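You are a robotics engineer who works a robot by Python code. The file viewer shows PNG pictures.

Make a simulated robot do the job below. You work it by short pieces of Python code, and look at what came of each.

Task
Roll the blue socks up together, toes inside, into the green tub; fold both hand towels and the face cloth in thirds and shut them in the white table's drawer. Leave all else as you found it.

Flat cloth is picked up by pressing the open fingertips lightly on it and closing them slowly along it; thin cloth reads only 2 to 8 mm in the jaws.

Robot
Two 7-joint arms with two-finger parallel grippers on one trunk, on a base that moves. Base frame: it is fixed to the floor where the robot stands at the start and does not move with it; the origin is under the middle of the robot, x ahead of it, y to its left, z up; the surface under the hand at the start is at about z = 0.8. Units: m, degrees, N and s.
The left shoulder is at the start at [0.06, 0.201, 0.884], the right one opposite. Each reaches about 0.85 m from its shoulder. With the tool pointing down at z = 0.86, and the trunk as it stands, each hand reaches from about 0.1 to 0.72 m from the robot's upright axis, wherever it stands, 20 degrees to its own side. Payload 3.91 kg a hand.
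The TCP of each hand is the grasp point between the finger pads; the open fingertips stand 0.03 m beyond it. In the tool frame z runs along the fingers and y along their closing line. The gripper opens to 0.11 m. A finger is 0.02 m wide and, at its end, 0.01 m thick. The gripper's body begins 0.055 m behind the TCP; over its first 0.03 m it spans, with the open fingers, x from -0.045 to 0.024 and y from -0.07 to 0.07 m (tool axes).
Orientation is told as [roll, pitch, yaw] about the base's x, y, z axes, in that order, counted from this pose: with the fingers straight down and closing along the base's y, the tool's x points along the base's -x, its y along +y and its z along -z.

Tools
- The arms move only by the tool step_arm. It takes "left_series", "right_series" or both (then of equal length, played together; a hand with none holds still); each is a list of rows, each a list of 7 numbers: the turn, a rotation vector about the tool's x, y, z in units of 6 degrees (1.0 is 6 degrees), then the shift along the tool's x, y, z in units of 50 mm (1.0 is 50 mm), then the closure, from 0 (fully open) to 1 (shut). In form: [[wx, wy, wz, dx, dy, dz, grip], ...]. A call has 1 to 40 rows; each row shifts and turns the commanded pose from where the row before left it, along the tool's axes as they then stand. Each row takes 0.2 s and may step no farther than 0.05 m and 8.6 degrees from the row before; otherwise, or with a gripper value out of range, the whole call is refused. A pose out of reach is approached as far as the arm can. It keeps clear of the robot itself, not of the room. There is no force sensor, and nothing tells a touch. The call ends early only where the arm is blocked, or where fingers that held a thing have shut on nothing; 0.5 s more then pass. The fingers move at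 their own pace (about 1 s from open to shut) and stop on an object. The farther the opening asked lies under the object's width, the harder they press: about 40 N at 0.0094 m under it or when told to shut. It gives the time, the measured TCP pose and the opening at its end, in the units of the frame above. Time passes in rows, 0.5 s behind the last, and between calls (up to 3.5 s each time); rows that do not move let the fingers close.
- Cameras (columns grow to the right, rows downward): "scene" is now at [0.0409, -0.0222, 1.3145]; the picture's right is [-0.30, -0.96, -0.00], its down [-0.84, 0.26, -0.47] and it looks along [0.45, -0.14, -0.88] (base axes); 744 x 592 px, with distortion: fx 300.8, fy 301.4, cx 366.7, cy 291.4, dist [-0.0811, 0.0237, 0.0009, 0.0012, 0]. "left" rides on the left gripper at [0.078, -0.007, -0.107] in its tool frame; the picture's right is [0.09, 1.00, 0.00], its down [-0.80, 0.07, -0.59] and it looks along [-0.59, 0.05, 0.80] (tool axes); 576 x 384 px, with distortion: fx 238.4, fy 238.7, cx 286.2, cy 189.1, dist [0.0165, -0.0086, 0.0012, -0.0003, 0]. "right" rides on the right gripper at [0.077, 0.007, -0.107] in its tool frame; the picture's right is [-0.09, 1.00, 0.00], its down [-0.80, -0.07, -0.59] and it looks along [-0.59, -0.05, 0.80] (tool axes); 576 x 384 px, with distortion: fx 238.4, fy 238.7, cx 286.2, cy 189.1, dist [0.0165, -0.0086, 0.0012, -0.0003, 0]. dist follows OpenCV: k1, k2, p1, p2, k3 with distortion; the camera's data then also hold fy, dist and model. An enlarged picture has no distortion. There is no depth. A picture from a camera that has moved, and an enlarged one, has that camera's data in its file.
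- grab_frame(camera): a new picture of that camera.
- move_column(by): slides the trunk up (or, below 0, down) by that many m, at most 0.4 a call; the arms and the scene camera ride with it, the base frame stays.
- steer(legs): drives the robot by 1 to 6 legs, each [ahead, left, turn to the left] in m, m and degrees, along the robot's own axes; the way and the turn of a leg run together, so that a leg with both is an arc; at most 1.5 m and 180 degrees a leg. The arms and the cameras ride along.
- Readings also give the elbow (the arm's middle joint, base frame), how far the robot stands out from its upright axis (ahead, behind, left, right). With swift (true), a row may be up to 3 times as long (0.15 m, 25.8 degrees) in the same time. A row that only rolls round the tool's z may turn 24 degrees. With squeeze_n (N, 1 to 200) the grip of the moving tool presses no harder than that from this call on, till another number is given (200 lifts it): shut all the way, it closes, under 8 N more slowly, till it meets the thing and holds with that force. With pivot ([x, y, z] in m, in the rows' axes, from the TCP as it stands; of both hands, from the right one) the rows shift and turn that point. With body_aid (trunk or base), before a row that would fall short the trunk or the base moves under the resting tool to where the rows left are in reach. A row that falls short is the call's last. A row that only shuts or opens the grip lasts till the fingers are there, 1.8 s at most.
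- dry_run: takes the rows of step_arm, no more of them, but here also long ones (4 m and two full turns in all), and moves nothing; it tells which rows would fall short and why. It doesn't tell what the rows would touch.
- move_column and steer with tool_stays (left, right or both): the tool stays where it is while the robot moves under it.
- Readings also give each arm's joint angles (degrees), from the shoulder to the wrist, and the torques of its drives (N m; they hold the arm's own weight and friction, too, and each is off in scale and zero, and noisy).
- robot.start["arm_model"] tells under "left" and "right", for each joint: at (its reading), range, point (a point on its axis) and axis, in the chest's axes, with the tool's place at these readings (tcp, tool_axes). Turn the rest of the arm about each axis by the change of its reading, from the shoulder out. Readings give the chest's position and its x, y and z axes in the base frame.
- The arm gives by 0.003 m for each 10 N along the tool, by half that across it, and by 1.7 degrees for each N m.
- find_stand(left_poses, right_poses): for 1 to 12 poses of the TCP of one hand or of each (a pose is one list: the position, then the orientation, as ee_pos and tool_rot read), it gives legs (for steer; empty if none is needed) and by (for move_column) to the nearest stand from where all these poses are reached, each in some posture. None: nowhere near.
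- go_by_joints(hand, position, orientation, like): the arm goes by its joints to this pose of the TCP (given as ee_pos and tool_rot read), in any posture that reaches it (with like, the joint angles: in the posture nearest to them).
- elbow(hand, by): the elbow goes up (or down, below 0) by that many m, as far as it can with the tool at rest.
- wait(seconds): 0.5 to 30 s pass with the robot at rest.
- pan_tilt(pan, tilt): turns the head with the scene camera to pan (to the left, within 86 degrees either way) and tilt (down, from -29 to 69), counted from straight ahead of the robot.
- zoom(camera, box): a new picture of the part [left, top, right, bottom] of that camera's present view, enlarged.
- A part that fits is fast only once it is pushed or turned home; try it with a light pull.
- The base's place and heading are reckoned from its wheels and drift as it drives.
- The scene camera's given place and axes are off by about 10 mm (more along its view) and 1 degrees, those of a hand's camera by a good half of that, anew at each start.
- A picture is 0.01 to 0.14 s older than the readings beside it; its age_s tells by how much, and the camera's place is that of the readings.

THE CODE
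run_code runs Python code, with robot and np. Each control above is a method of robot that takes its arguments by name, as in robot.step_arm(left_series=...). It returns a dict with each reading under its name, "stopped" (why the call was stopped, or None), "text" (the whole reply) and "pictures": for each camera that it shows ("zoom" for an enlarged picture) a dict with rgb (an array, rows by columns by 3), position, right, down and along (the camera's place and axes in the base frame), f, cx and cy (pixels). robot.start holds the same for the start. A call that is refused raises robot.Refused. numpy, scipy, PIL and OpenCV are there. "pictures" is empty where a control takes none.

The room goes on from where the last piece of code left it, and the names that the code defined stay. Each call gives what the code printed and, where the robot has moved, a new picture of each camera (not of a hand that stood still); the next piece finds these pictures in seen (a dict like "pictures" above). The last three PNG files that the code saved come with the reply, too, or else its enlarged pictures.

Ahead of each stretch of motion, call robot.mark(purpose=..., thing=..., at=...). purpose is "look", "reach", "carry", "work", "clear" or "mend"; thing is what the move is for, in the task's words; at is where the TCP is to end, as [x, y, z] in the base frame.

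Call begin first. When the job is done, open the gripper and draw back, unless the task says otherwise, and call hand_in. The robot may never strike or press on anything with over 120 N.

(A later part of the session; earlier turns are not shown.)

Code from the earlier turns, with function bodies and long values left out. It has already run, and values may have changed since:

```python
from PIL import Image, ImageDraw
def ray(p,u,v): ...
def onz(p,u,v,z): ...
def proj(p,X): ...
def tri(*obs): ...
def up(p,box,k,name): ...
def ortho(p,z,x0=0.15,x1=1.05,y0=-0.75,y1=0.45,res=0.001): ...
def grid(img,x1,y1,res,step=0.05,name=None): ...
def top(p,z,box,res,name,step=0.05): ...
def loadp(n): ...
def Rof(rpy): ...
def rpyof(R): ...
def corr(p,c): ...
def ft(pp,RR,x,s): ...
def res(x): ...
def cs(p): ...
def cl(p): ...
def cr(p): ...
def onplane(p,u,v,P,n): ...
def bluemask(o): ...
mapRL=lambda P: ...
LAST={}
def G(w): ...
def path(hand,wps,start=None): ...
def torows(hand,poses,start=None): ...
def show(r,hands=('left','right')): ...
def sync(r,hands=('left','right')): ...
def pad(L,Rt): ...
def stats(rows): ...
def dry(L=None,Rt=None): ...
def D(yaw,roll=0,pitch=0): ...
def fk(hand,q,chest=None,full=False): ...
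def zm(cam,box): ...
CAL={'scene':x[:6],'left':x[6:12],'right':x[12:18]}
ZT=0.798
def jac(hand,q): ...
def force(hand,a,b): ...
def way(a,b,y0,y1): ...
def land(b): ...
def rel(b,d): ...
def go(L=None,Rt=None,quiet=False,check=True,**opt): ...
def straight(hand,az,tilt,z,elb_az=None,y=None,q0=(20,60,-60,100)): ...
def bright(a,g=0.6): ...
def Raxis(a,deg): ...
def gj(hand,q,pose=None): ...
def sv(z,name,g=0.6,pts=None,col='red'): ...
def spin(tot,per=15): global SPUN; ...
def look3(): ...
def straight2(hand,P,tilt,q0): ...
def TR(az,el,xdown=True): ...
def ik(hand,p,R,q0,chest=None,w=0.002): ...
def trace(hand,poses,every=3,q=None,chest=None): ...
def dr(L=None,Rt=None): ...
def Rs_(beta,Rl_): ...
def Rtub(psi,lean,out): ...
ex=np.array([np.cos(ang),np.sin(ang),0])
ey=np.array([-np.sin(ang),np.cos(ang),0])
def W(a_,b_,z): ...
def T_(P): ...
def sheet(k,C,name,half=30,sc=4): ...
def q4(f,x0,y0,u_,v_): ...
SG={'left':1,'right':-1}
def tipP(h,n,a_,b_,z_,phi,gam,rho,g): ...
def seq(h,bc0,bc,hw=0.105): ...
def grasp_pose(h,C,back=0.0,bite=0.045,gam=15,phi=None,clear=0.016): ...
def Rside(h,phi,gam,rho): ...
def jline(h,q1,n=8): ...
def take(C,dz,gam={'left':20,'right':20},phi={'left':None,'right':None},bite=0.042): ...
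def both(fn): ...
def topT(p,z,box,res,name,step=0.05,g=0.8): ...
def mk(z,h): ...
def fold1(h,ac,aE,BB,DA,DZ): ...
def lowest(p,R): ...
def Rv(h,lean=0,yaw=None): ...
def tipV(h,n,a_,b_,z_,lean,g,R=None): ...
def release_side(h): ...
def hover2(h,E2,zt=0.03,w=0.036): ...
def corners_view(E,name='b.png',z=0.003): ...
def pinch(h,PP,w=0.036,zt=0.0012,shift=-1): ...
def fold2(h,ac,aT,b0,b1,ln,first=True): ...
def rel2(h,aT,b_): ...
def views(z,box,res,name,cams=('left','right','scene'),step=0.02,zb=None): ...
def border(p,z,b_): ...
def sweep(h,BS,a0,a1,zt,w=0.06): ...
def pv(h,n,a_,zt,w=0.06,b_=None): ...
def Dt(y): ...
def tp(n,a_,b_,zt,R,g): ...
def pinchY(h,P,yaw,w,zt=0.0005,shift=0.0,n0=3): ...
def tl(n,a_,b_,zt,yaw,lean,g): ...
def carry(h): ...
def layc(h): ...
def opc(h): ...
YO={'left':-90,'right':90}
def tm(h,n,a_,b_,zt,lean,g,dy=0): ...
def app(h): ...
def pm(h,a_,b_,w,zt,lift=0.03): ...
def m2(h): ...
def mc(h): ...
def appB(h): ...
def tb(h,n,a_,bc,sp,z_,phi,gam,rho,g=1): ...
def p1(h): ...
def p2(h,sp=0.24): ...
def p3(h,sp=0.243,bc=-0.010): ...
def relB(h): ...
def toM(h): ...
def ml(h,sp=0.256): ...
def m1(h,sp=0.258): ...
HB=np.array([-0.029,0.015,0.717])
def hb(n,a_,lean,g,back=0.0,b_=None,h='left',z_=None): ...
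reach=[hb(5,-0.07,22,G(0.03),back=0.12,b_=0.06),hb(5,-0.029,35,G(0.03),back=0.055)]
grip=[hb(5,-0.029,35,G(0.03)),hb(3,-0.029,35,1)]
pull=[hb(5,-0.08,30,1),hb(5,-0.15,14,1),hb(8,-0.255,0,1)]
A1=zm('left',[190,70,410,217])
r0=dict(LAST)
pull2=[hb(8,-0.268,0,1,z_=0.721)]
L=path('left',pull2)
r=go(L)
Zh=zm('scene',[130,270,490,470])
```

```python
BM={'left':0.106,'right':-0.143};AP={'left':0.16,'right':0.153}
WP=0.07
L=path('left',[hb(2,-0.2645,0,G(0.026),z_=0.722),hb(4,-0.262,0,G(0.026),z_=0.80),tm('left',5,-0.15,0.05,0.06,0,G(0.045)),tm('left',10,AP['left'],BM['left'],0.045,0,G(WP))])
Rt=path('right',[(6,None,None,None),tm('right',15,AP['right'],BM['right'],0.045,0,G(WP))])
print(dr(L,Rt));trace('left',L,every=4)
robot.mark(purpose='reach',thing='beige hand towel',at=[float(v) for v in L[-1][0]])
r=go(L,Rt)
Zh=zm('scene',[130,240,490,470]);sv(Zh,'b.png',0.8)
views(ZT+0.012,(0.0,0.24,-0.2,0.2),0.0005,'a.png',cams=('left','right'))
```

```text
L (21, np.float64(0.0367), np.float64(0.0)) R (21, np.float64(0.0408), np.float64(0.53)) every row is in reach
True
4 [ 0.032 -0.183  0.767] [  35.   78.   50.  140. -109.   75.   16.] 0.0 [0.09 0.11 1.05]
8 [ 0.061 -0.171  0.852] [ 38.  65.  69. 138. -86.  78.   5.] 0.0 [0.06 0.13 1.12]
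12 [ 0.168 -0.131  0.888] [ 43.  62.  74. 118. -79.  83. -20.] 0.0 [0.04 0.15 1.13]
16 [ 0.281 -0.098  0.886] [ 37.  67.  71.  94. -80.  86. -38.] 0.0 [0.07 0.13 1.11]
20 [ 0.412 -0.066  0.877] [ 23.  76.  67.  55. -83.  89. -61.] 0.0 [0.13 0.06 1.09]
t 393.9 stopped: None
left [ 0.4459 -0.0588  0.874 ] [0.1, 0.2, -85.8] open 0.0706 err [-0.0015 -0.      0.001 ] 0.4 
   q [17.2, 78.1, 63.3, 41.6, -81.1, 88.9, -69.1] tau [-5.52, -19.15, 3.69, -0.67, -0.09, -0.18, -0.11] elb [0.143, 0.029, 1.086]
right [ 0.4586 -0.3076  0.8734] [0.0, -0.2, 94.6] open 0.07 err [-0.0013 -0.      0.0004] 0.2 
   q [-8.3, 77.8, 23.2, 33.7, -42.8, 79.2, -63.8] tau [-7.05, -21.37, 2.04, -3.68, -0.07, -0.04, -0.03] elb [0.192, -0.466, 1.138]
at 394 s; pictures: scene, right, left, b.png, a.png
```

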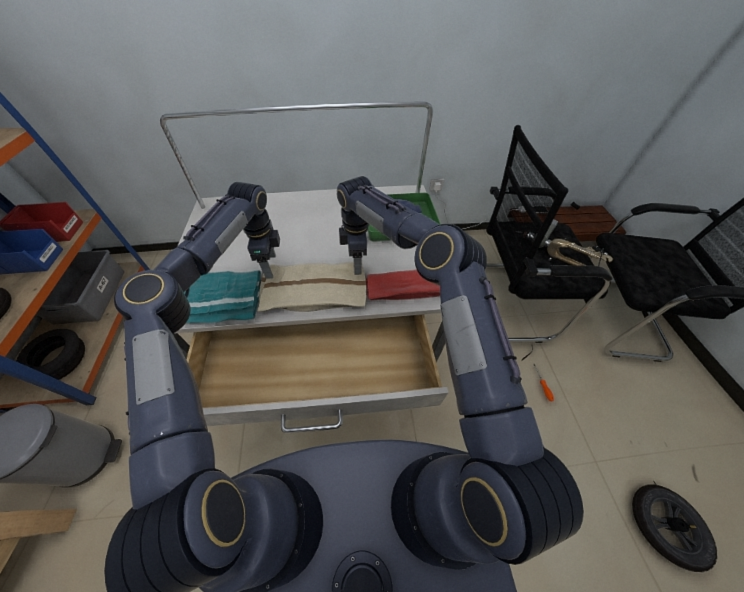

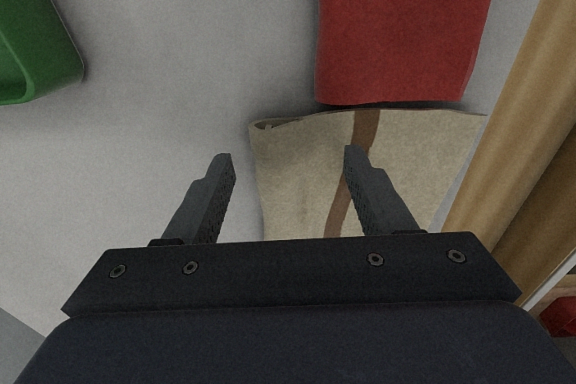

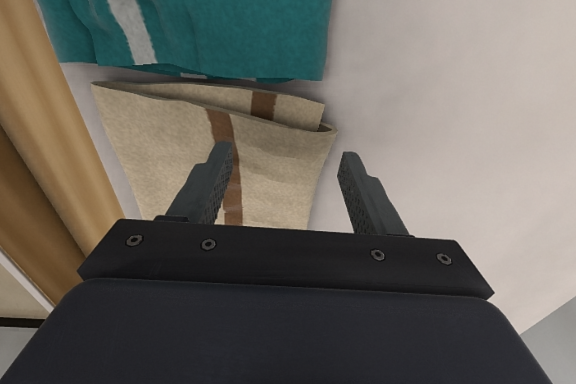

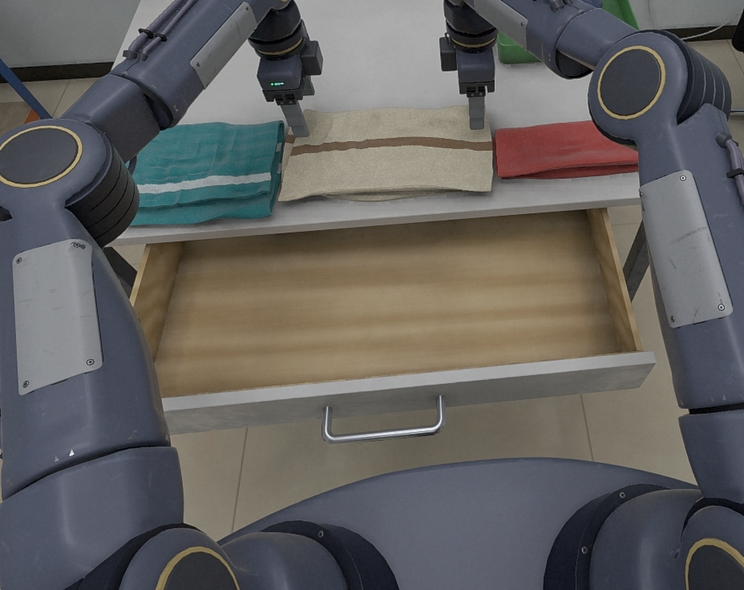

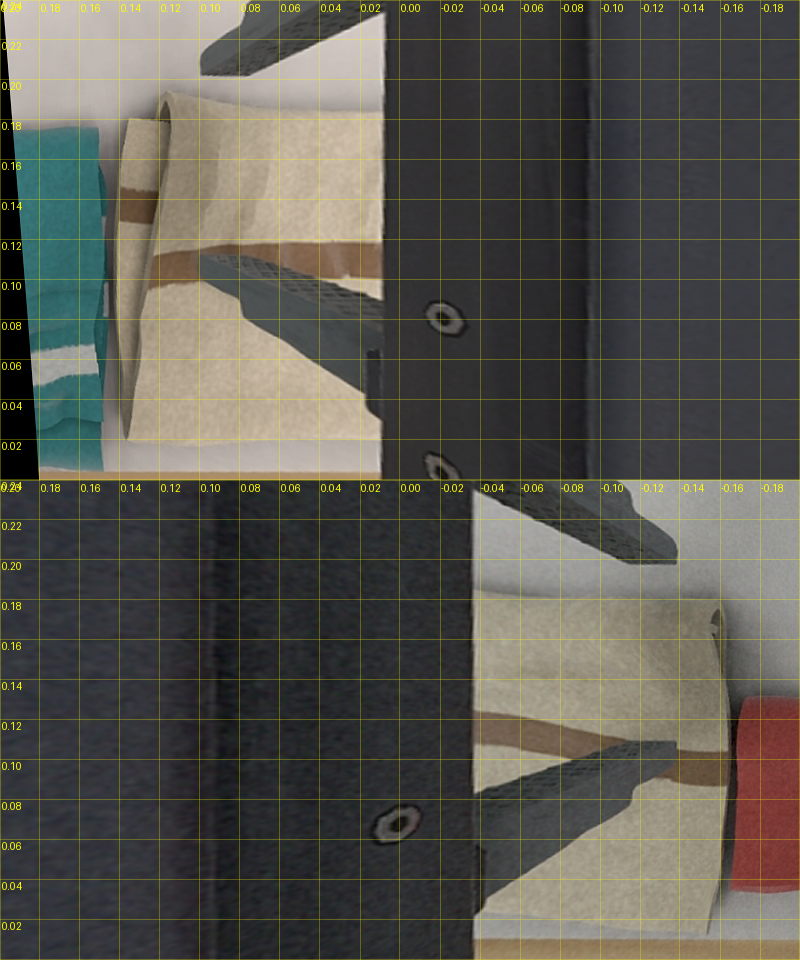

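```python
Zd=zm('scene',[400,300,470,420]);sv(Zd,'a.png',0.8)
Ze=zm('scene',[170,315,240,435]);sv(Ze,'b.png',0.8)
print('panel top outer R',T_(onplane(Zh,655,364,W(-0.2265,0,0),ex)).round(3),'bottom R',T_(onplane(Zh,638,388,W(-0.2265,0,0),ex)).round(3))
for zz in(0.755,0.76,0.765):
    print(zz,[T_(onz(Zh,*u,zz)).round(3)[:2] for u in[(653,351),(655,364),(400,373),(400,387),(165,397),(636,350),(603,212),(153,245),(140,320)]])
for zz in(0.675,0.68,0.69):
    print(zz,[T_(onz(Zh,*u,zz)).round(3)[:2] for u in[(587,212),(620,350),(185,243),(155,365)]])
```

```text
panel top outer R [-0.226 -0.334  0.772] bottom R [-0.226 -0.333  0.676]
0.755 [array([-0.205, -0.341]), array([-0.221, -0.339]), array([-0.203, -0.023]), array([-0.22 , -0.023]), array([-0.205,  0.256]), array([-0.202, -0.32 ]), array([ 0.005, -0.321]), array([0.008, 0.323]), array([-0.104,  0.311])]
0.76 [array([-0.207, -0.339]), array([-0.223, -0.338]), array([-0.205, -0.024]), array([-0.221, -0.024]), array([-0.207,  0.254]), array([-0.203, -0.318]), array([ 0.002, -0.319]), array([0.005, 0.32 ]), array([-0.106,  0.309])]
0.765 [array([-0.208, -0.338]), array([-0.224, -0.336]), array([-0.206, -0.024]), array([-0.223, -0.024]), array([-0.209,  0.251]), array([-0.205, -0.317]), array([-0.001, -0.318]), array([0.002, 0.317]), array([-0.108,  0.306])]
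0.675 [array([ 0.057, -0.318]), array([-0.173, -0.32 ]), array([0.056, 0.321]), array([-0.135,  0.32 ])]
0.68 [array([ 0.053, -0.317]), array([-0.175, -0.319]), array([0.053, 0.318]), array([-0.137,  0.317])]
0.69 [array([ 0.047, -0.314]), array([-0.178, -0.316]), array([0.047, 0.313]), array([-0.14 ,  0.312])]
at 394 s; pictures: a.png, b.png
```

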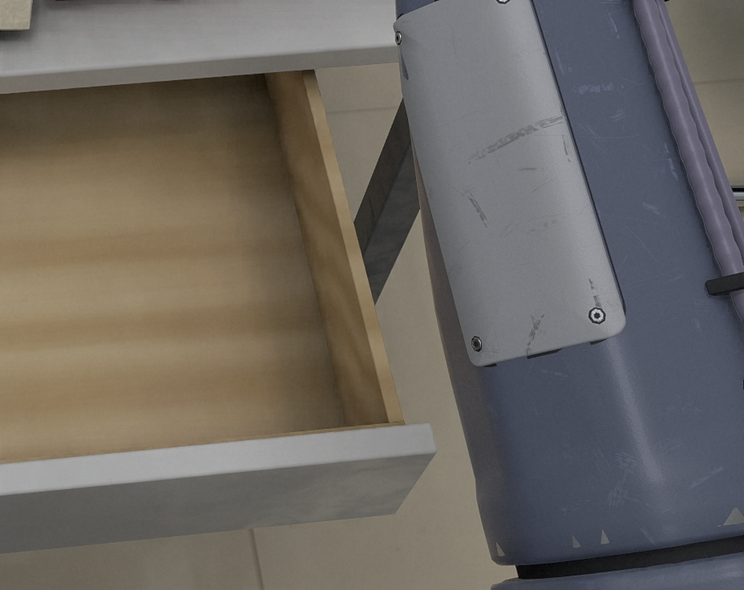

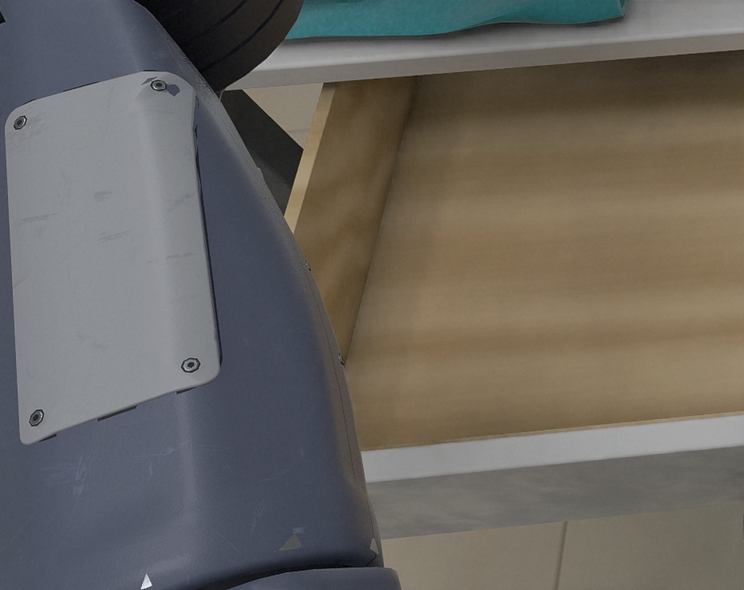

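```python
for zz in(0.755,0.76,0.765,0.77):
    print('top inner',zz,[T_(onz(Zd,*u,zz)).round(4)[:2] for u in[(303,72),(387,420)]],[T_(onz(Ze,*u,zz)).round(4)[:2] for u in[(336,84),(296,228)]],'front',T_(onz(Zd,200,438,zz)).round(3),T_(onz(Zd,200,445,zz)).round(3))
for zz in(0.675,0.68,0.685,0.69,0.695):
    print('foot',zz,[T_(onz(Zd,*u,zz)).round(4)[:2] for u in[(266,76),(346,424)]],[T_(onz(Ze,*u,zz)).round(4)[:2] for u in[(416,78),(352,350)]])
```

```text
top inner 0.755 [array([ 0.0114, -0.3206]), array([-0.2013, -0.3199])] [array([0.0092, 0.3254]), array([-0.0814,  0.3243])] front [-0.202 -0.223  0.755] [-0.205 -0.222  0.755]
top inner 0.76 [array([ 0.0083, -0.3191]), array([-0.2029, -0.3184])] [array([0.0061, 0.3224]), array([-0.0838,  0.3214])] front [-0.203 -0.222  0.76 ] [-0.207 -0.221  0.76 ]
top inner 0.765 [array([ 0.0052, -0.3177]), array([-0.2046, -0.317 ])] [array([0.003 , 0.3195]), array([-0.0863,  0.3184])] front [-0.205 -0.221  0.765] [-0.208 -0.22   0.765]
top inner 0.77 [array([ 0.0021, -0.3163]), array([-0.2062, -0.3155])] [array([-0.0001,  0.3165]), array([-0.0888,  0.3155])] front [-0.207 -0.22   0.77 ] [-0.21 -0.22  0.77]
foot 0.675 [array([ 0.0602, -0.3185]), array([-0.1749, -0.3191])] [array([0.0585, 0.3219]), array([-0.1219,  0.3192])]
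foot 0.68 [array([ 0.0571, -0.3172]), array([-0.1765, -0.3178])] [array([0.0554, 0.3192]), array([-0.1239,  0.3165])]
foot 0.685 [array([ 0.054 , -0.3159]), array([-0.1782, -0.3165])] [array([0.0523, 0.3166]), array([-0.1258,  0.3139])]
foot 0.69 [array([ 0.0509, -0.3146]), array([-0.1798, -0.3152])] [array([0.0493, 0.314 ]), array([-0.1278,  0.3113])]
foot 0.695 [array([ 0.0478, -0.3133]), array([-0.1815, -0.3139])] [array([0.0462, 0.3113]), array([-0.1298,  0.3087])]
at 394 s; pictures: none, as the robot has not moved
```

```python
ZD=0.684
BM={'left':0.104,'right':-0.145};AP={'left':0.140,'right':0.131}
def pm3(h,a_,b_,w,zt,lift=0.04,n0=3):
    return [tm(h,n0,a_,b_,0.024,0,G(w)),tm(h,3,a_,b_,zt,0,G(w)),tm(h,1,a_,b_,zt,0,G(w-0.004)),tm(h,7,a_,b_,zt-0.001,0,1.0),tm(h,1,a_,b_,zt,0,1.0),tm(h,4,a_-0.004,b_,lift,0,1.0)]
L,Rt=both(lambda h:pm3(h,AP[h],BM[h],0.064,0.006))
robot.mark(purpose='reach',thing='beige hand towel',at=[float(v) for v in W(0.14,0.104,ZT+0.036)])
r=go(L,Rt)
A1=zm('left',[150,60,400,227]);A2=zm('right',[180,60,430,227])
Image.fromarray(np.hstack([bright(A1['rgb'],0.9),bright(A2['rgb'],0.7)])).save('a.png')
```

```text
t 399.4 stopped: None
left [ 0.4227 -0.0622  0.8696] [0.2, -0.1, -85.5] open 0.0115 err [-0.0009  0.0005  0.0016] 0.2 
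   q [22.1, 76.6, 65.6, 52.2, -82.4, 88.3, -63.1] tau [-5.59, -17.76, 4.45, -1.12, -0.09, 0.06, -0.17] elb [0.13, 0.056, 1.084]
right [ 0.4334 -0.3115  0.869 ] [-0.2, -0.2, 94.3] open 0.0118 err [-0.0008  0.0001  0.001 ] 0.3 
   q [-6.5, 72.0, 22.4, 47.2, -42.7, 73.2, -58.5] tau [-6.79, -20.07, 2.89, -4.21, -0.02, 0.21, -0.05] elb [0.186, -0.489, 1.164]
at 399 s; pictures: scene, right, left, a.png
```

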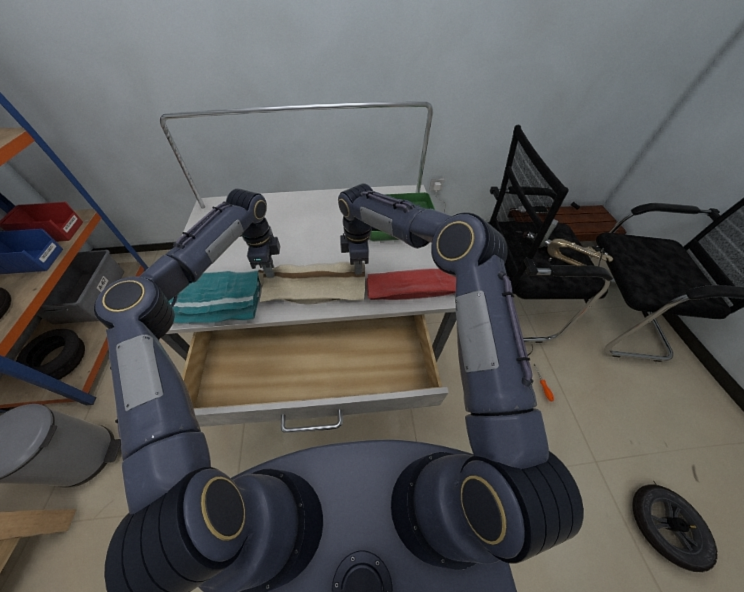

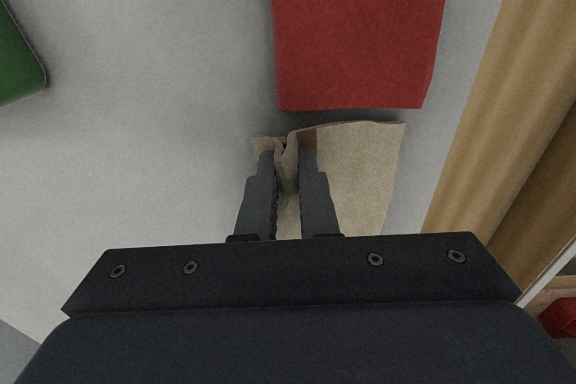

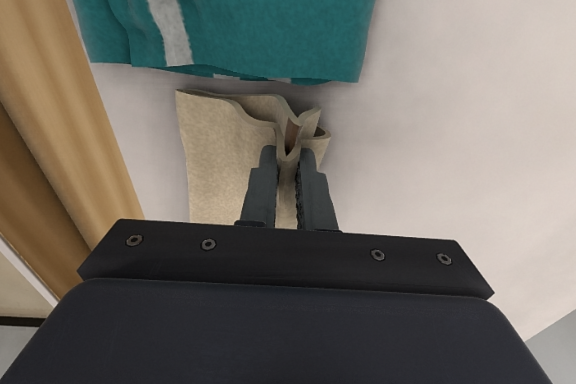

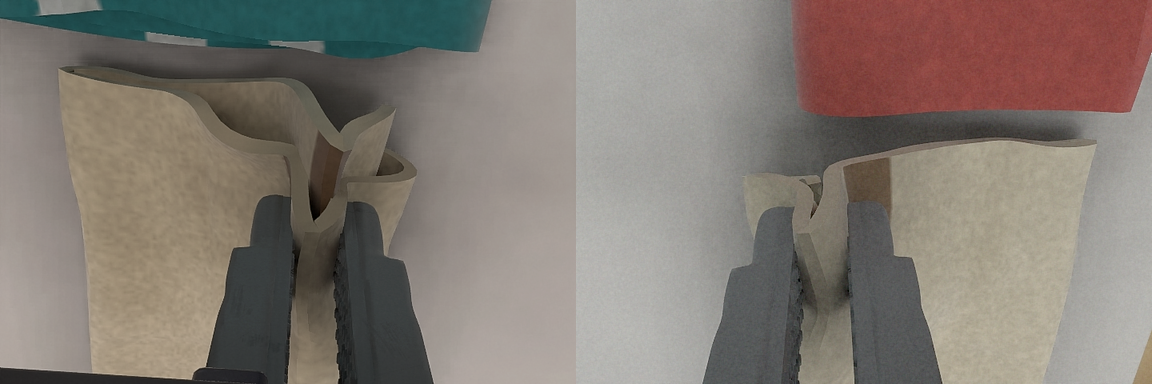

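```python
HD=ZD-ZT
SH=-0.143;DA={'left':0.003,'right':-0.003}
def cb(h):
    b=BM[h]+SG[h]*0.002
    return [tm(h,4,0.115+DA[h],b,0.115,0,1),tm(h,4,0.05+DA[h],b+SH*0.2,0.145,0,1),tm(h,5,-0.08+DA[h],b+SH*0.8,0.12,2,1),tm(h,6,-0.175+DA[h],b+SH,HD+0.14,5,1)]
L,Rt=both(cb);dr(L,Rt);trace('left',L,every=6);trace('right',Rt,every=6)
robot.mark(purpose='carry',thing='beige hand towel',at=[float(v) for v in W(-0.09,BM['left']+SH,ZD+0.04)])
r=go(L,Rt)
A1=zm('left',[150,30,450,230]);A2=zm('right',[130,30,430,230])
Image.fromarray(np.hstack([bright(A1['rgb'],0.9),bright(A2['rgb'],0.7)])).save('a.png')
Z1=zm('scene',[290,300,470,440]);sv(Z1,'b.png',0.8)
```

```text
L (19, np.float64(0.0365), np.float64(0.5)) R (19, np.float64(0.0365), np.float64(0.5)) every row is in reach
6 [ 0.38  -0.073  0.963] [ 24.  66.  70.  63. -77.  96. -57.] 0.0 [0.11 0.08 1.14]
12 [ 0.241 -0.177  0.955] [ 28.  61.  75. 100. -73.  89. -24.] 0.0 [0.09 0.1  1.16]
18 [ 0.137 -0.226  0.875] [ 24.  66.  68. 124. -84.  79.   3.] 0.0 [0.11 0.08 1.14]
6 [ 0.395 -0.327  0.963] [ -7.  58.  25.  58. -40.  78. -56.] 0.0 [ 0.16 -0.52  1.23]
12 [ 0.255 -0.43   0.955] [  7.  31.  26. 104. -39.  59. -51.] 0.0 [ 0.05 -0.62  1.32]
18 [ 0.151 -0.479  0.875] [ 11.  26.  17. 132. -56.  34. -36.] 0.0 [ 0.02 -0.63  1.33]
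t 404.1 stopped: None
left [ 0.124  -0.2285  0.8552] [4.8, -0.1, -85.6] open 0.0115 err [-0.001  -0.0009  0.0013] 0.2 
   q [23.8, 67.6, 64.5, 126.6, -88.2, 77.2, 6.5] tau [-2.6, -11.29, 4.37, -0.39, -0.13, 0.32, -0.12] elb [0.11, 0.074, 1.131]
right [ 0.137  -0.4805  0.8537] [-4.9, -0.3, 94.5] open 0.0118 err [-0.0019 -0.0002 -0.0002] 0.3 
   q [9.9, 28.5, 14.0, 134.7, -65.9, 29.2, -27.0] tau [-2.84, -10.87, 1.68, -1.52, -0.03, 0.46, -0.1] elb [0.036, -0.627, 1.323]
at 404 s; pictures: scene, right, left, a.png, b.png
```

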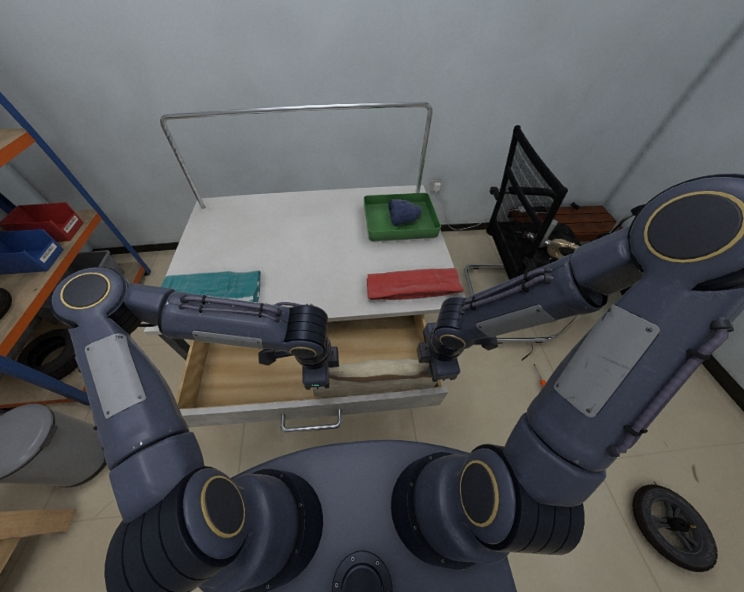

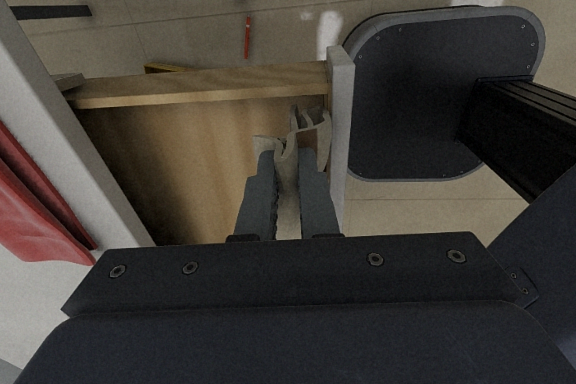

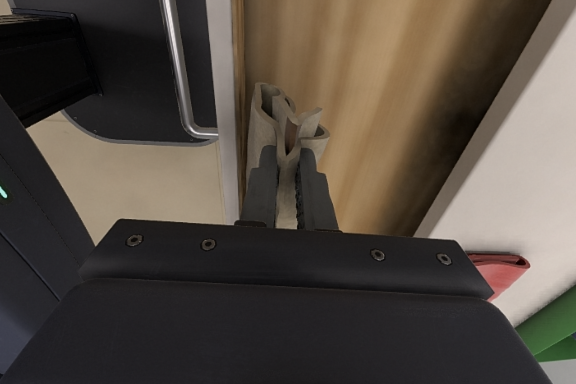

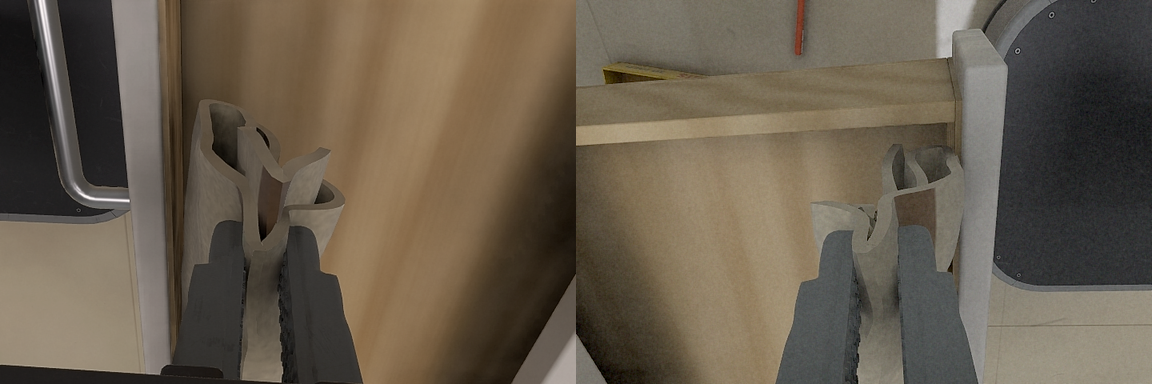

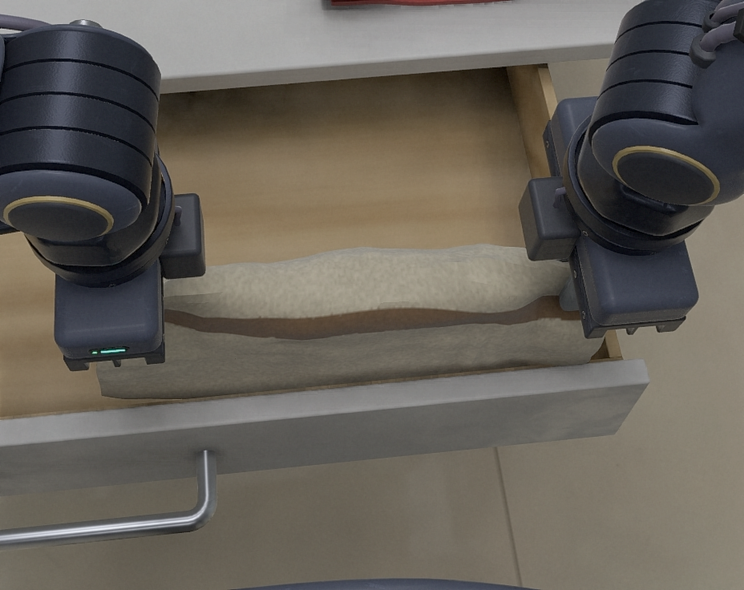

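```python
X,e=tri((Z1,103,395),(A1,203,101));print('low L',T_(X).round(3),e)
print('wall top inner',[T_(onz(A2,*u,0.763)).round(3) for u in[(0,143),(375,121)]],'outer',[T_(onz(A2,*u,0.763)).round(3) for u in[(0,127),(375,104)]])
X,e=tri((Z1,622,357),(A2,376,103));print('wall top corner',T_(X).round(3),e)
X,e=tri((Z1,646,361),(A2,386,66));print('panel top corner',T_(X).round(3),e)
print('wood front inner',T_(onz(A1,177,200,0.763)).round(3),T_(onz(A1,167,200,0.77)).round(3),T_(onz(A1,183,50,0.684)).round(3))
for zz in (0.68,0.69): print('front foot',zz,T_(onz(A1,183,50,zz)).round(3), 'low R',T_(onz(A2,946-576,146,0.72)).round(3))
```

```text
low L [-0.196 -0.009  0.749] [0.0023, 0.0023]
wall top inner [array([-0.042, -0.317,  0.763]), array([-0.205, -0.317,  0.763])] outer [array([-0.045, -0.324,  0.763]), array([-0.205, -0.323,  0.763])]
wall top corner [-0.206 -0.325  0.766] [0.0006, 0.0006]
panel top corner [-0.21  -0.338  0.767] [0.0012, 0.0012]
wood front inner [-0.209 -0.048  0.763] [-0.213 -0.045  0.77 ] [-0.21   0.002  0.684]
front foot 0.68 [-0.21   0.002  0.68 ] low R [-0.205 -0.293  0.72 ]
front foot 0.69 [-0.21   0.003  0.69 ] low R [-0.205 -0.293  0.72 ]
at 404 s; pictures: none, as the robot has not moved
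```

```python
BL={h:BM[h]+SG[h]*0.002+SH for h in BM};DA={'left':0.002,'right':-0.002}
def lb(h):
    b=BL[h]
    return [tm(h,3,-0.168+DA[h],b,HD+0.10,5,1),tm(h,3,-0.138+DA[h],b,HD+0.075,4,1),tm(h,3,-0.108+DA[h],b,HD+0.042,3,1),tm(h,4,-0.092+DA[h],b,HD+0.017,2,1)]
L,Rt=both(lb)
r=go(L,Rt)
A1=zm('left',[130,30,430,230]);A2=zm('right',[150,30,450,230])
Image.fromarray(np.hstack([bright(A1['rgb'],0.8),bright(A2['rgb'],0.6)])).save('a.png')
Z1=zm('scene',[290,300,470,440]);sv(Z1,'b.png',0.8)
```

```text
t 408.3 stopped: None
left [ 0.2076 -0.2221  0.7333] [2.2, -0.1, -85.7] open 0.0112 err [-0.0007 -0.0011  0.0023] 0.3 
   q [24.5, 81.3, 49.9, 105.5, -98.6, 68.4, -8.4] tau [-2.65, -12.09, 3.6, 0.72, 0.04, 0.31, -0.18] elb [0.129, 0.061, 1.052]
right [ 0.2226 -0.4741  0.7318] [-2.1, -0.4, 94.5] open 0.0118 err [-0.0016 -0.0005  0.0008] 0.4 
   q [11.9, 55.4, 8.3, 111.8, -74.1, 27.1, -26.9] tau [-4.48, -14.31, 1.66, -0.45, -0.04, 0.41, -0.01] elb [0.148, -0.61, 1.212]
at 408 s; pictures: scene, right, left, a.png, b.png
```

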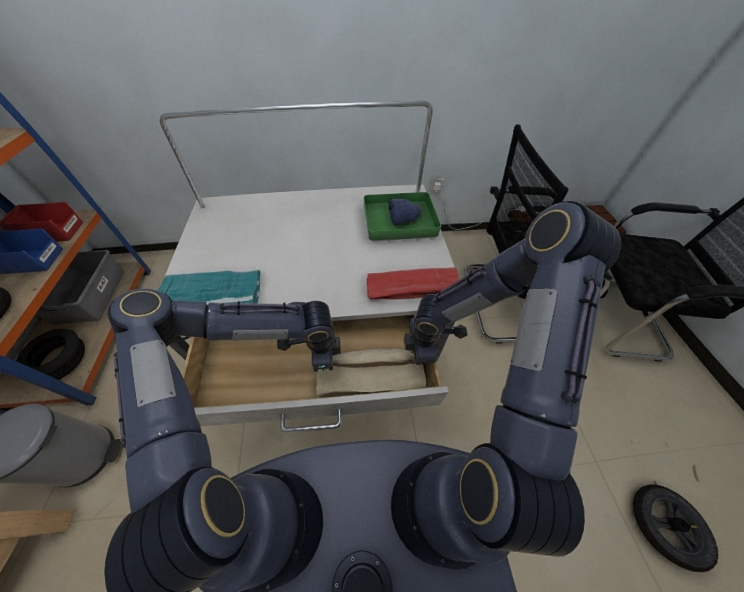

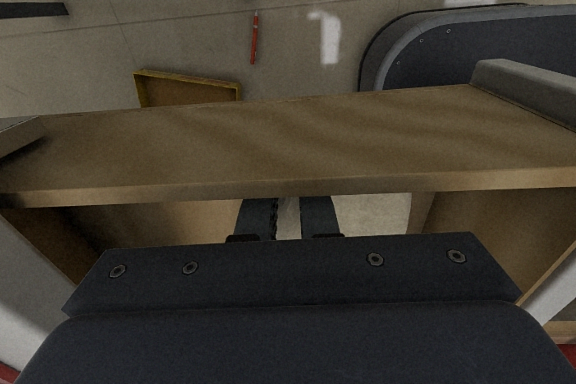

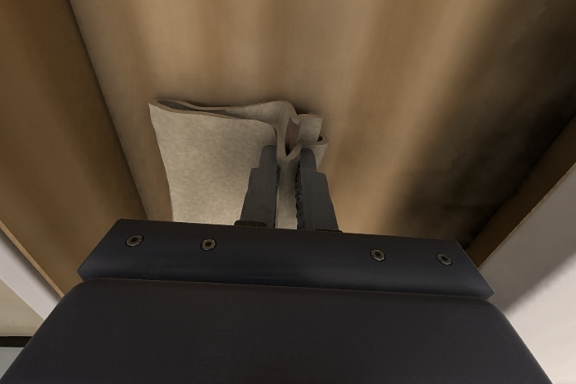

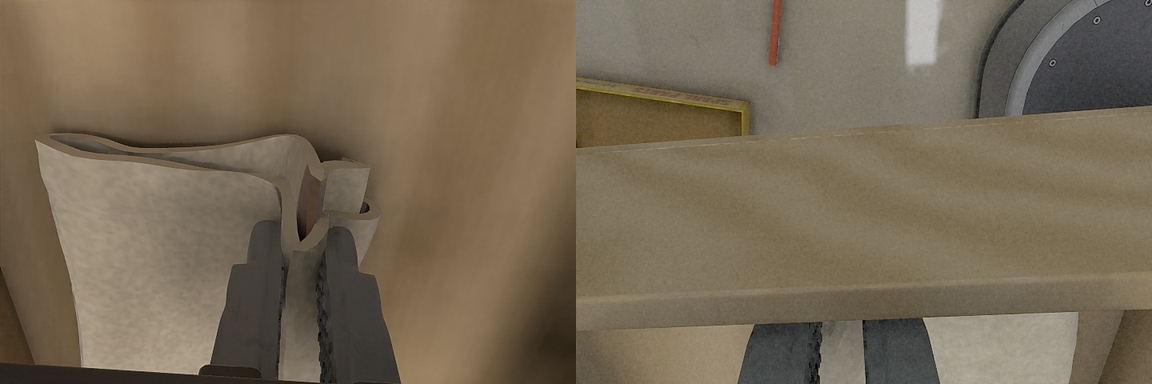

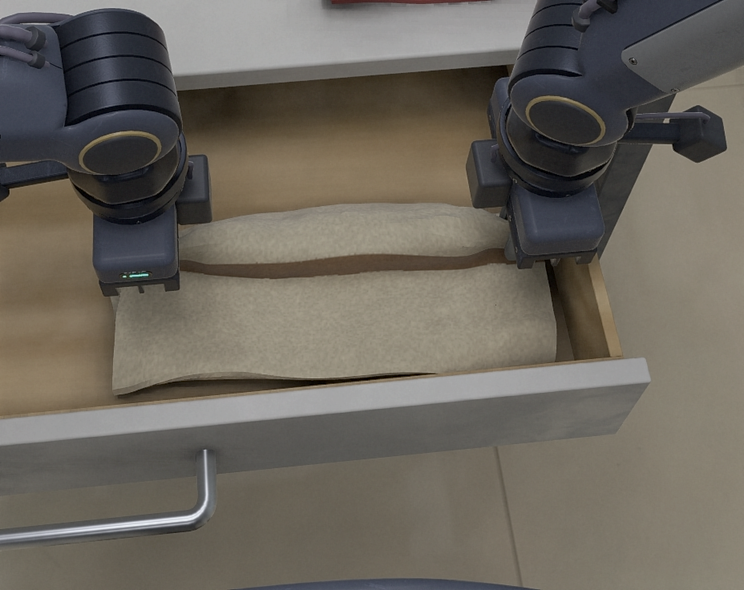

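```python
X,e=tri((Z1,112,392),(A1,37,141));print('near L',T_(X).round(3),e)
def ob(h):
    b=BL[h];a0=-0.092+DA[h]
    return [tm(h,1,a0,b,HD+0.0125,1,1),tm(h,1,a0+0.001,b,HD+0.0115,1,G(0.016)),tm(h,5,a0+0.018,b,HD+0.0115,1,G(0.054)),tm(h,4,a0+0.016,b,HD+0.055,1,G(0.056))]
L,Rt=both(ob)
robot.mark(purpose='clear',thing='beige hand towel',at=[float(v) for v in L[-1][0]])
r=go(L,Rt)
A1=zm('left',[130,30,430,230]);sv(A1,'a.png',0.8)
Z1=zm('scene',[290,300,470,440]);sv(Z1,'b.png',0.8)
```

```text
near L [-0.176 -0.009  0.696] [0.0008, 0.0008]
t 411.2 stopped: None
left [ 0.2237 -0.2206  0.7705] [0.9, 0.0, -85.3] open 0.0568 err [-0.0011 -0.0009  0.0015] 0.2 
   q [24.0, 78.3, 54.4, 103.3, -92.0, 72.1, -12.7] tau [-4.24, -12.73, 5.46, 0.23, -0.08, -0.07, -0.12] elb [0.127, 0.063, 1.071]
right [ 0.2386 -0.4727  0.7698] [-0.8, -0.2, 94.6] open 0.0571 err [-0.0021 -0.0004  0.0008] 0.3 
   q [14.4, 51.2, 14.7, 109.6, -64.0, 35.0, -37.3] tau [-5.04, -13.99, 3.05, -1.17, -0.04, 0.0, -0.06] elb [0.132, -0.626, 1.229]
at 411 s; pictures: scene, right, left, a.png, b.png
```

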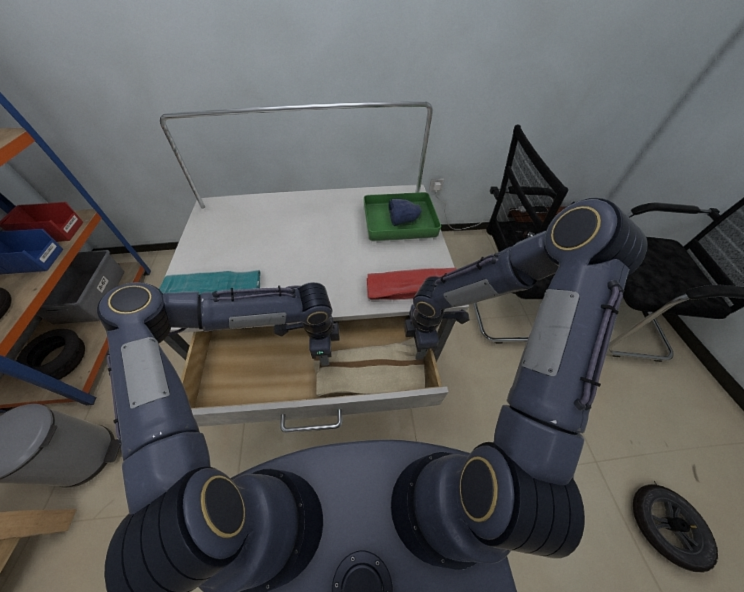

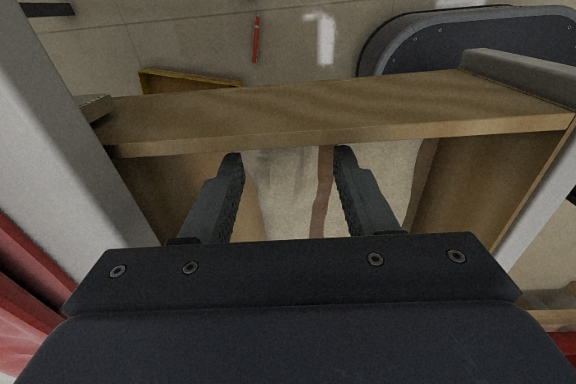

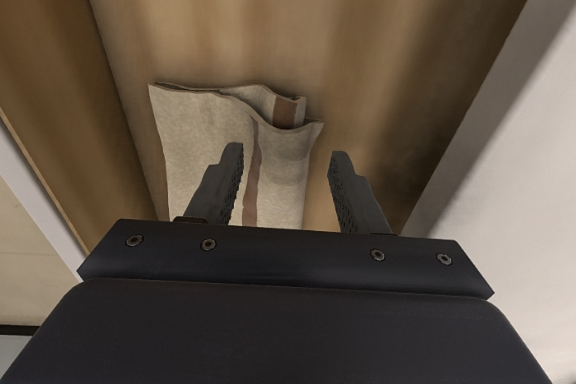

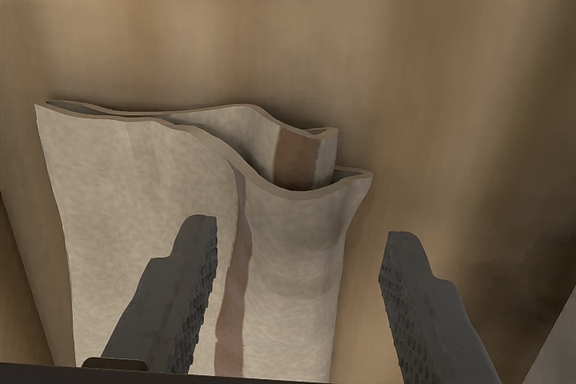

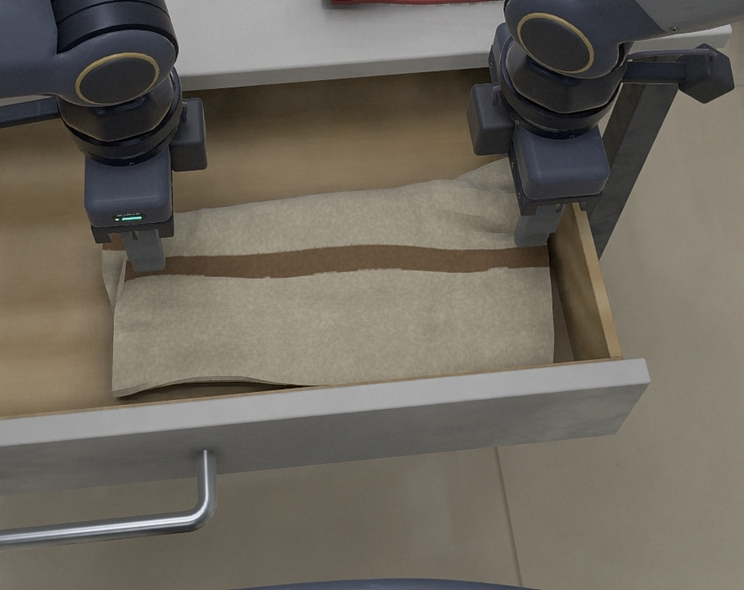

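```python
topT(Z1,ZD+0.012,(-0.22,0.04,-0.34,0.04),0.0004,'a.png',step=0.02)
for nm,u,zz in [('near',(37,104),0.008),('crease',(372,175),0.01),('crest',(300,195),0.03),('inner hem',(337,130),0.008)]: print(nm,T_(onz(A1,*u,ZD+zz)).round(3))
print(T_(tri((Z1,126,262),(A1,240,167))[0]).round(3),T_(tri((Z1,112,397),(A1,37,104))[0]).round(3))
A2=zm('right',[200,120,440,280]);sv(A2,'b.png',0.7)
```

```text
near [-0.18  -0.009  0.692]
crease [-0.048 -0.026  0.694]
crest [-0.078 -0.028  0.714]
inner hem [-0.064 -0.009  0.692]
[-0.099 -0.02   0.719] [-0.178 -0.009  0.695]
at 411 s; pictures: a.png, b.png
```

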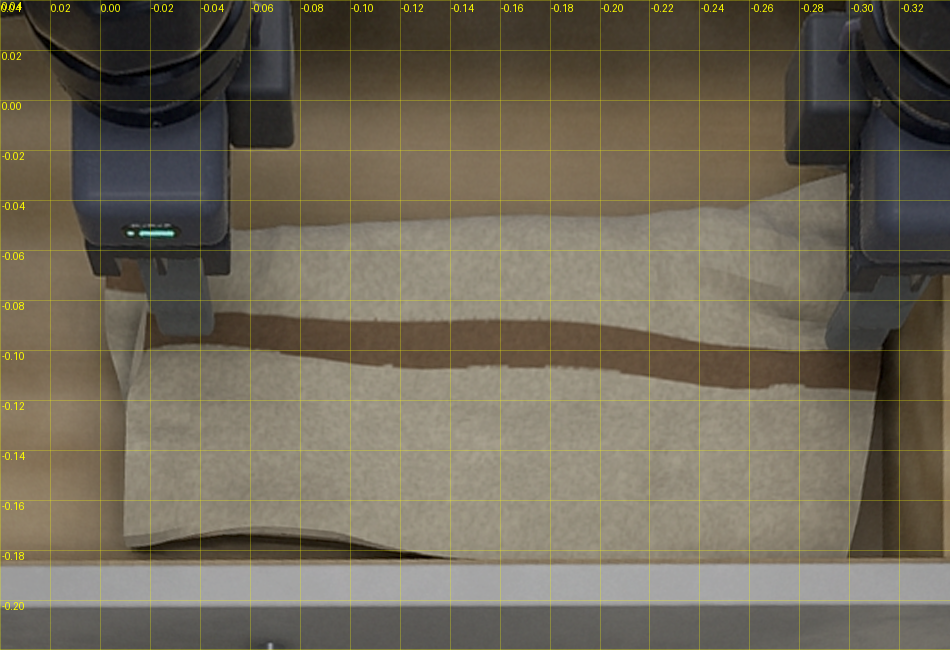

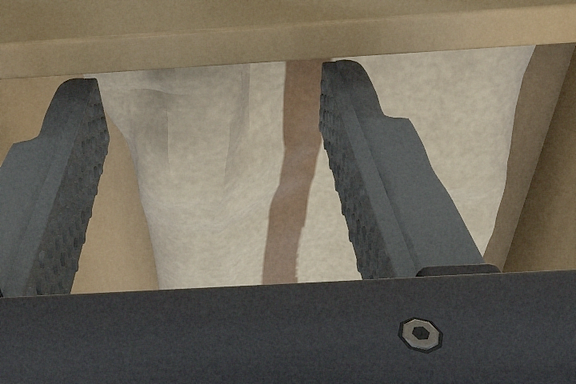

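```python
BS2={'left':-0.05,'right':-0.185}
def sm(h):
    b=BS2[h]
    return [tm(h,4,-0.093,b,HD+0.052,0,G(0.05)),tm(h,5,-0.093,b,HD+0.0065,0,G(0.05)),tm(h,1,-0.0925,b,HD+0.0065,0,G(0.054)),tm(h,5,-0.081,b,HD+0.0065,0,G(0.09)),tm(h,1,-0.081,b,HD+0.007,0,G(0.09))]
L,Rt=both(sm)
robot.mark(purpose='mend',thing='beige hand towel',at=[float(v) for v in L[-1][0]])
r0=dict(LAST);r=go(L,Rt);print(force('left',r0,r),force('right',r0,r))
A1=zm('left',[130,30,430,230]);sv(A1,'a.png',0.8)
Z1=zm('scene',[290,300,470,440]);sv(Z1,'b.png',0.8)
```

```text
t 415.0 stopped: None
left [ 0.2173 -0.2343  0.7227] [-0.2, -0.1, -85.3] open 0.0902 err [-0.0021 -0.0011  0.0017] 0.3 
   q [23.0, 84.8, 50.4, 100.1, -96.7, 69.6, -11.3] tau [-3.86, -12.64, 5.15, 0.04, -0.61, -0.17, -0.15] elb [0.136, 0.047, 1.037]
right [ 0.2278 -0.3677  0.7226] [0.5, -0.2, 94.6] open 0.0907 err [-0.0022  0.0001  0.0016] 0.5 
   q [1.1, 65.5, 13.7, 102.6, -67.8, 35.1, -21.1] tau [-5.15, -15.36, 3.03, -1.25, -0.15, -0.16, -0.09] elb [0.178, -0.541, 1.184]
[-0.9 -0.2  1.6] [-0.1  1.  -3.4]
at 415 s; pictures: scene, right, left, a.png, b.png
```

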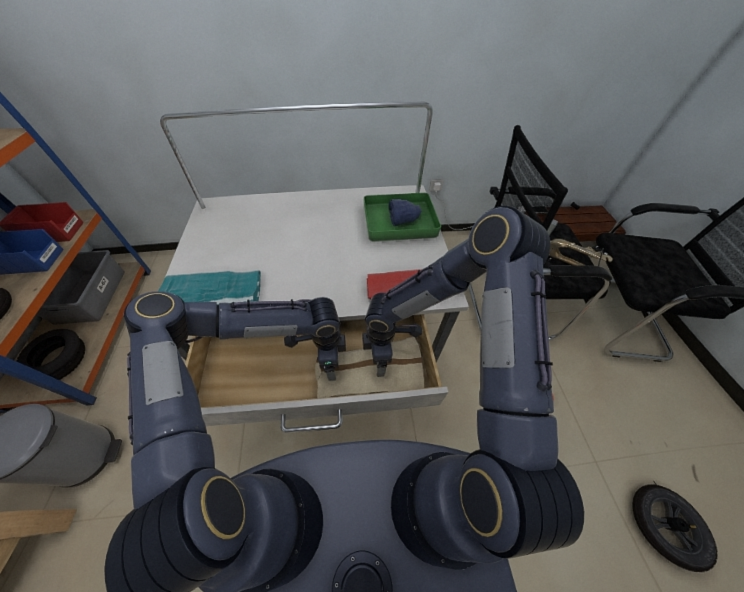

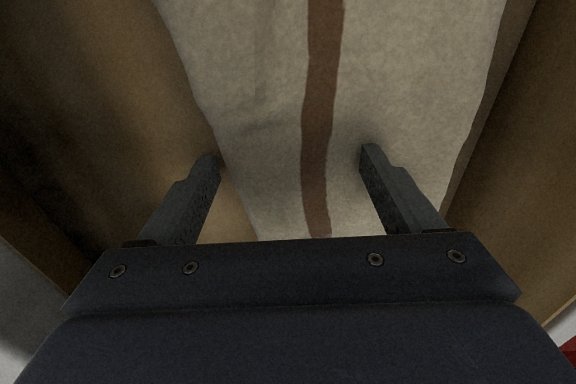

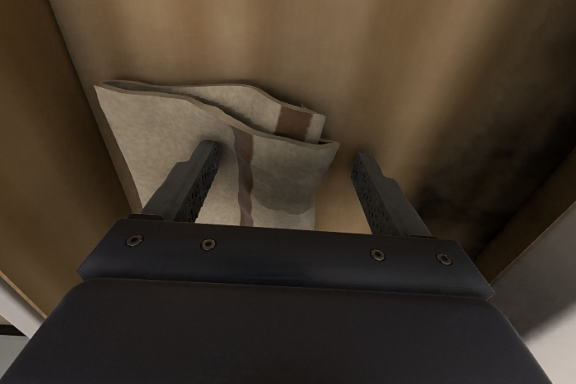

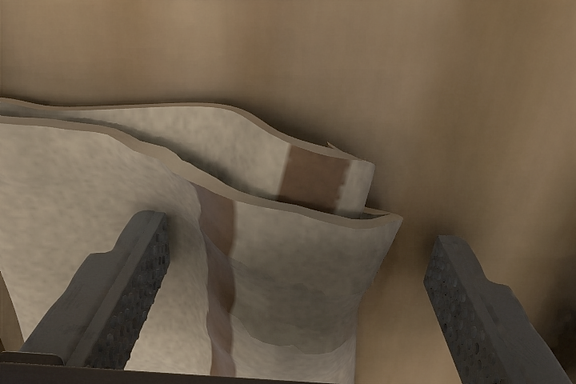

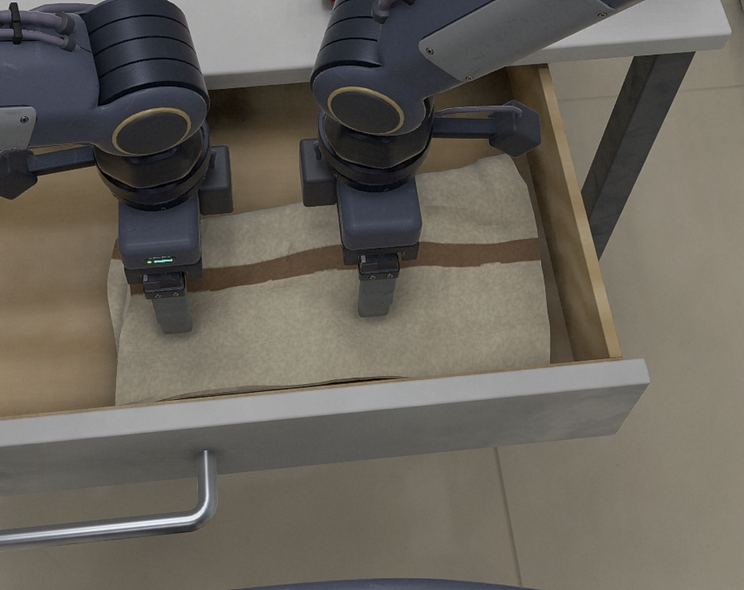

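```python
pl=corr(seen['left'],CAL['left']);pr=corr(seen['right'],CAL['right'])
ZD=0.680;HD=ZD-ZT
a=np.array(topT(pl,ZD+0.008,(-0.22,0.02,-0.16,0.04),0.0004,None,step=0.02,g=0.6));b=np.array(topT(pr,ZD+0.008,(-0.22,0.02,-0.34,-0.1),0.0004,None,step=0.02,g=0.6))
Image.fromarray(np.hstack([a,b])).save('a.png')
topT(Z1,ZD+0.01,(-0.22,0.04,-0.34,0.04),0.0004,'b.png',step=0.02)
```

```text
at 415 s; pictures: a.png, b.png
```

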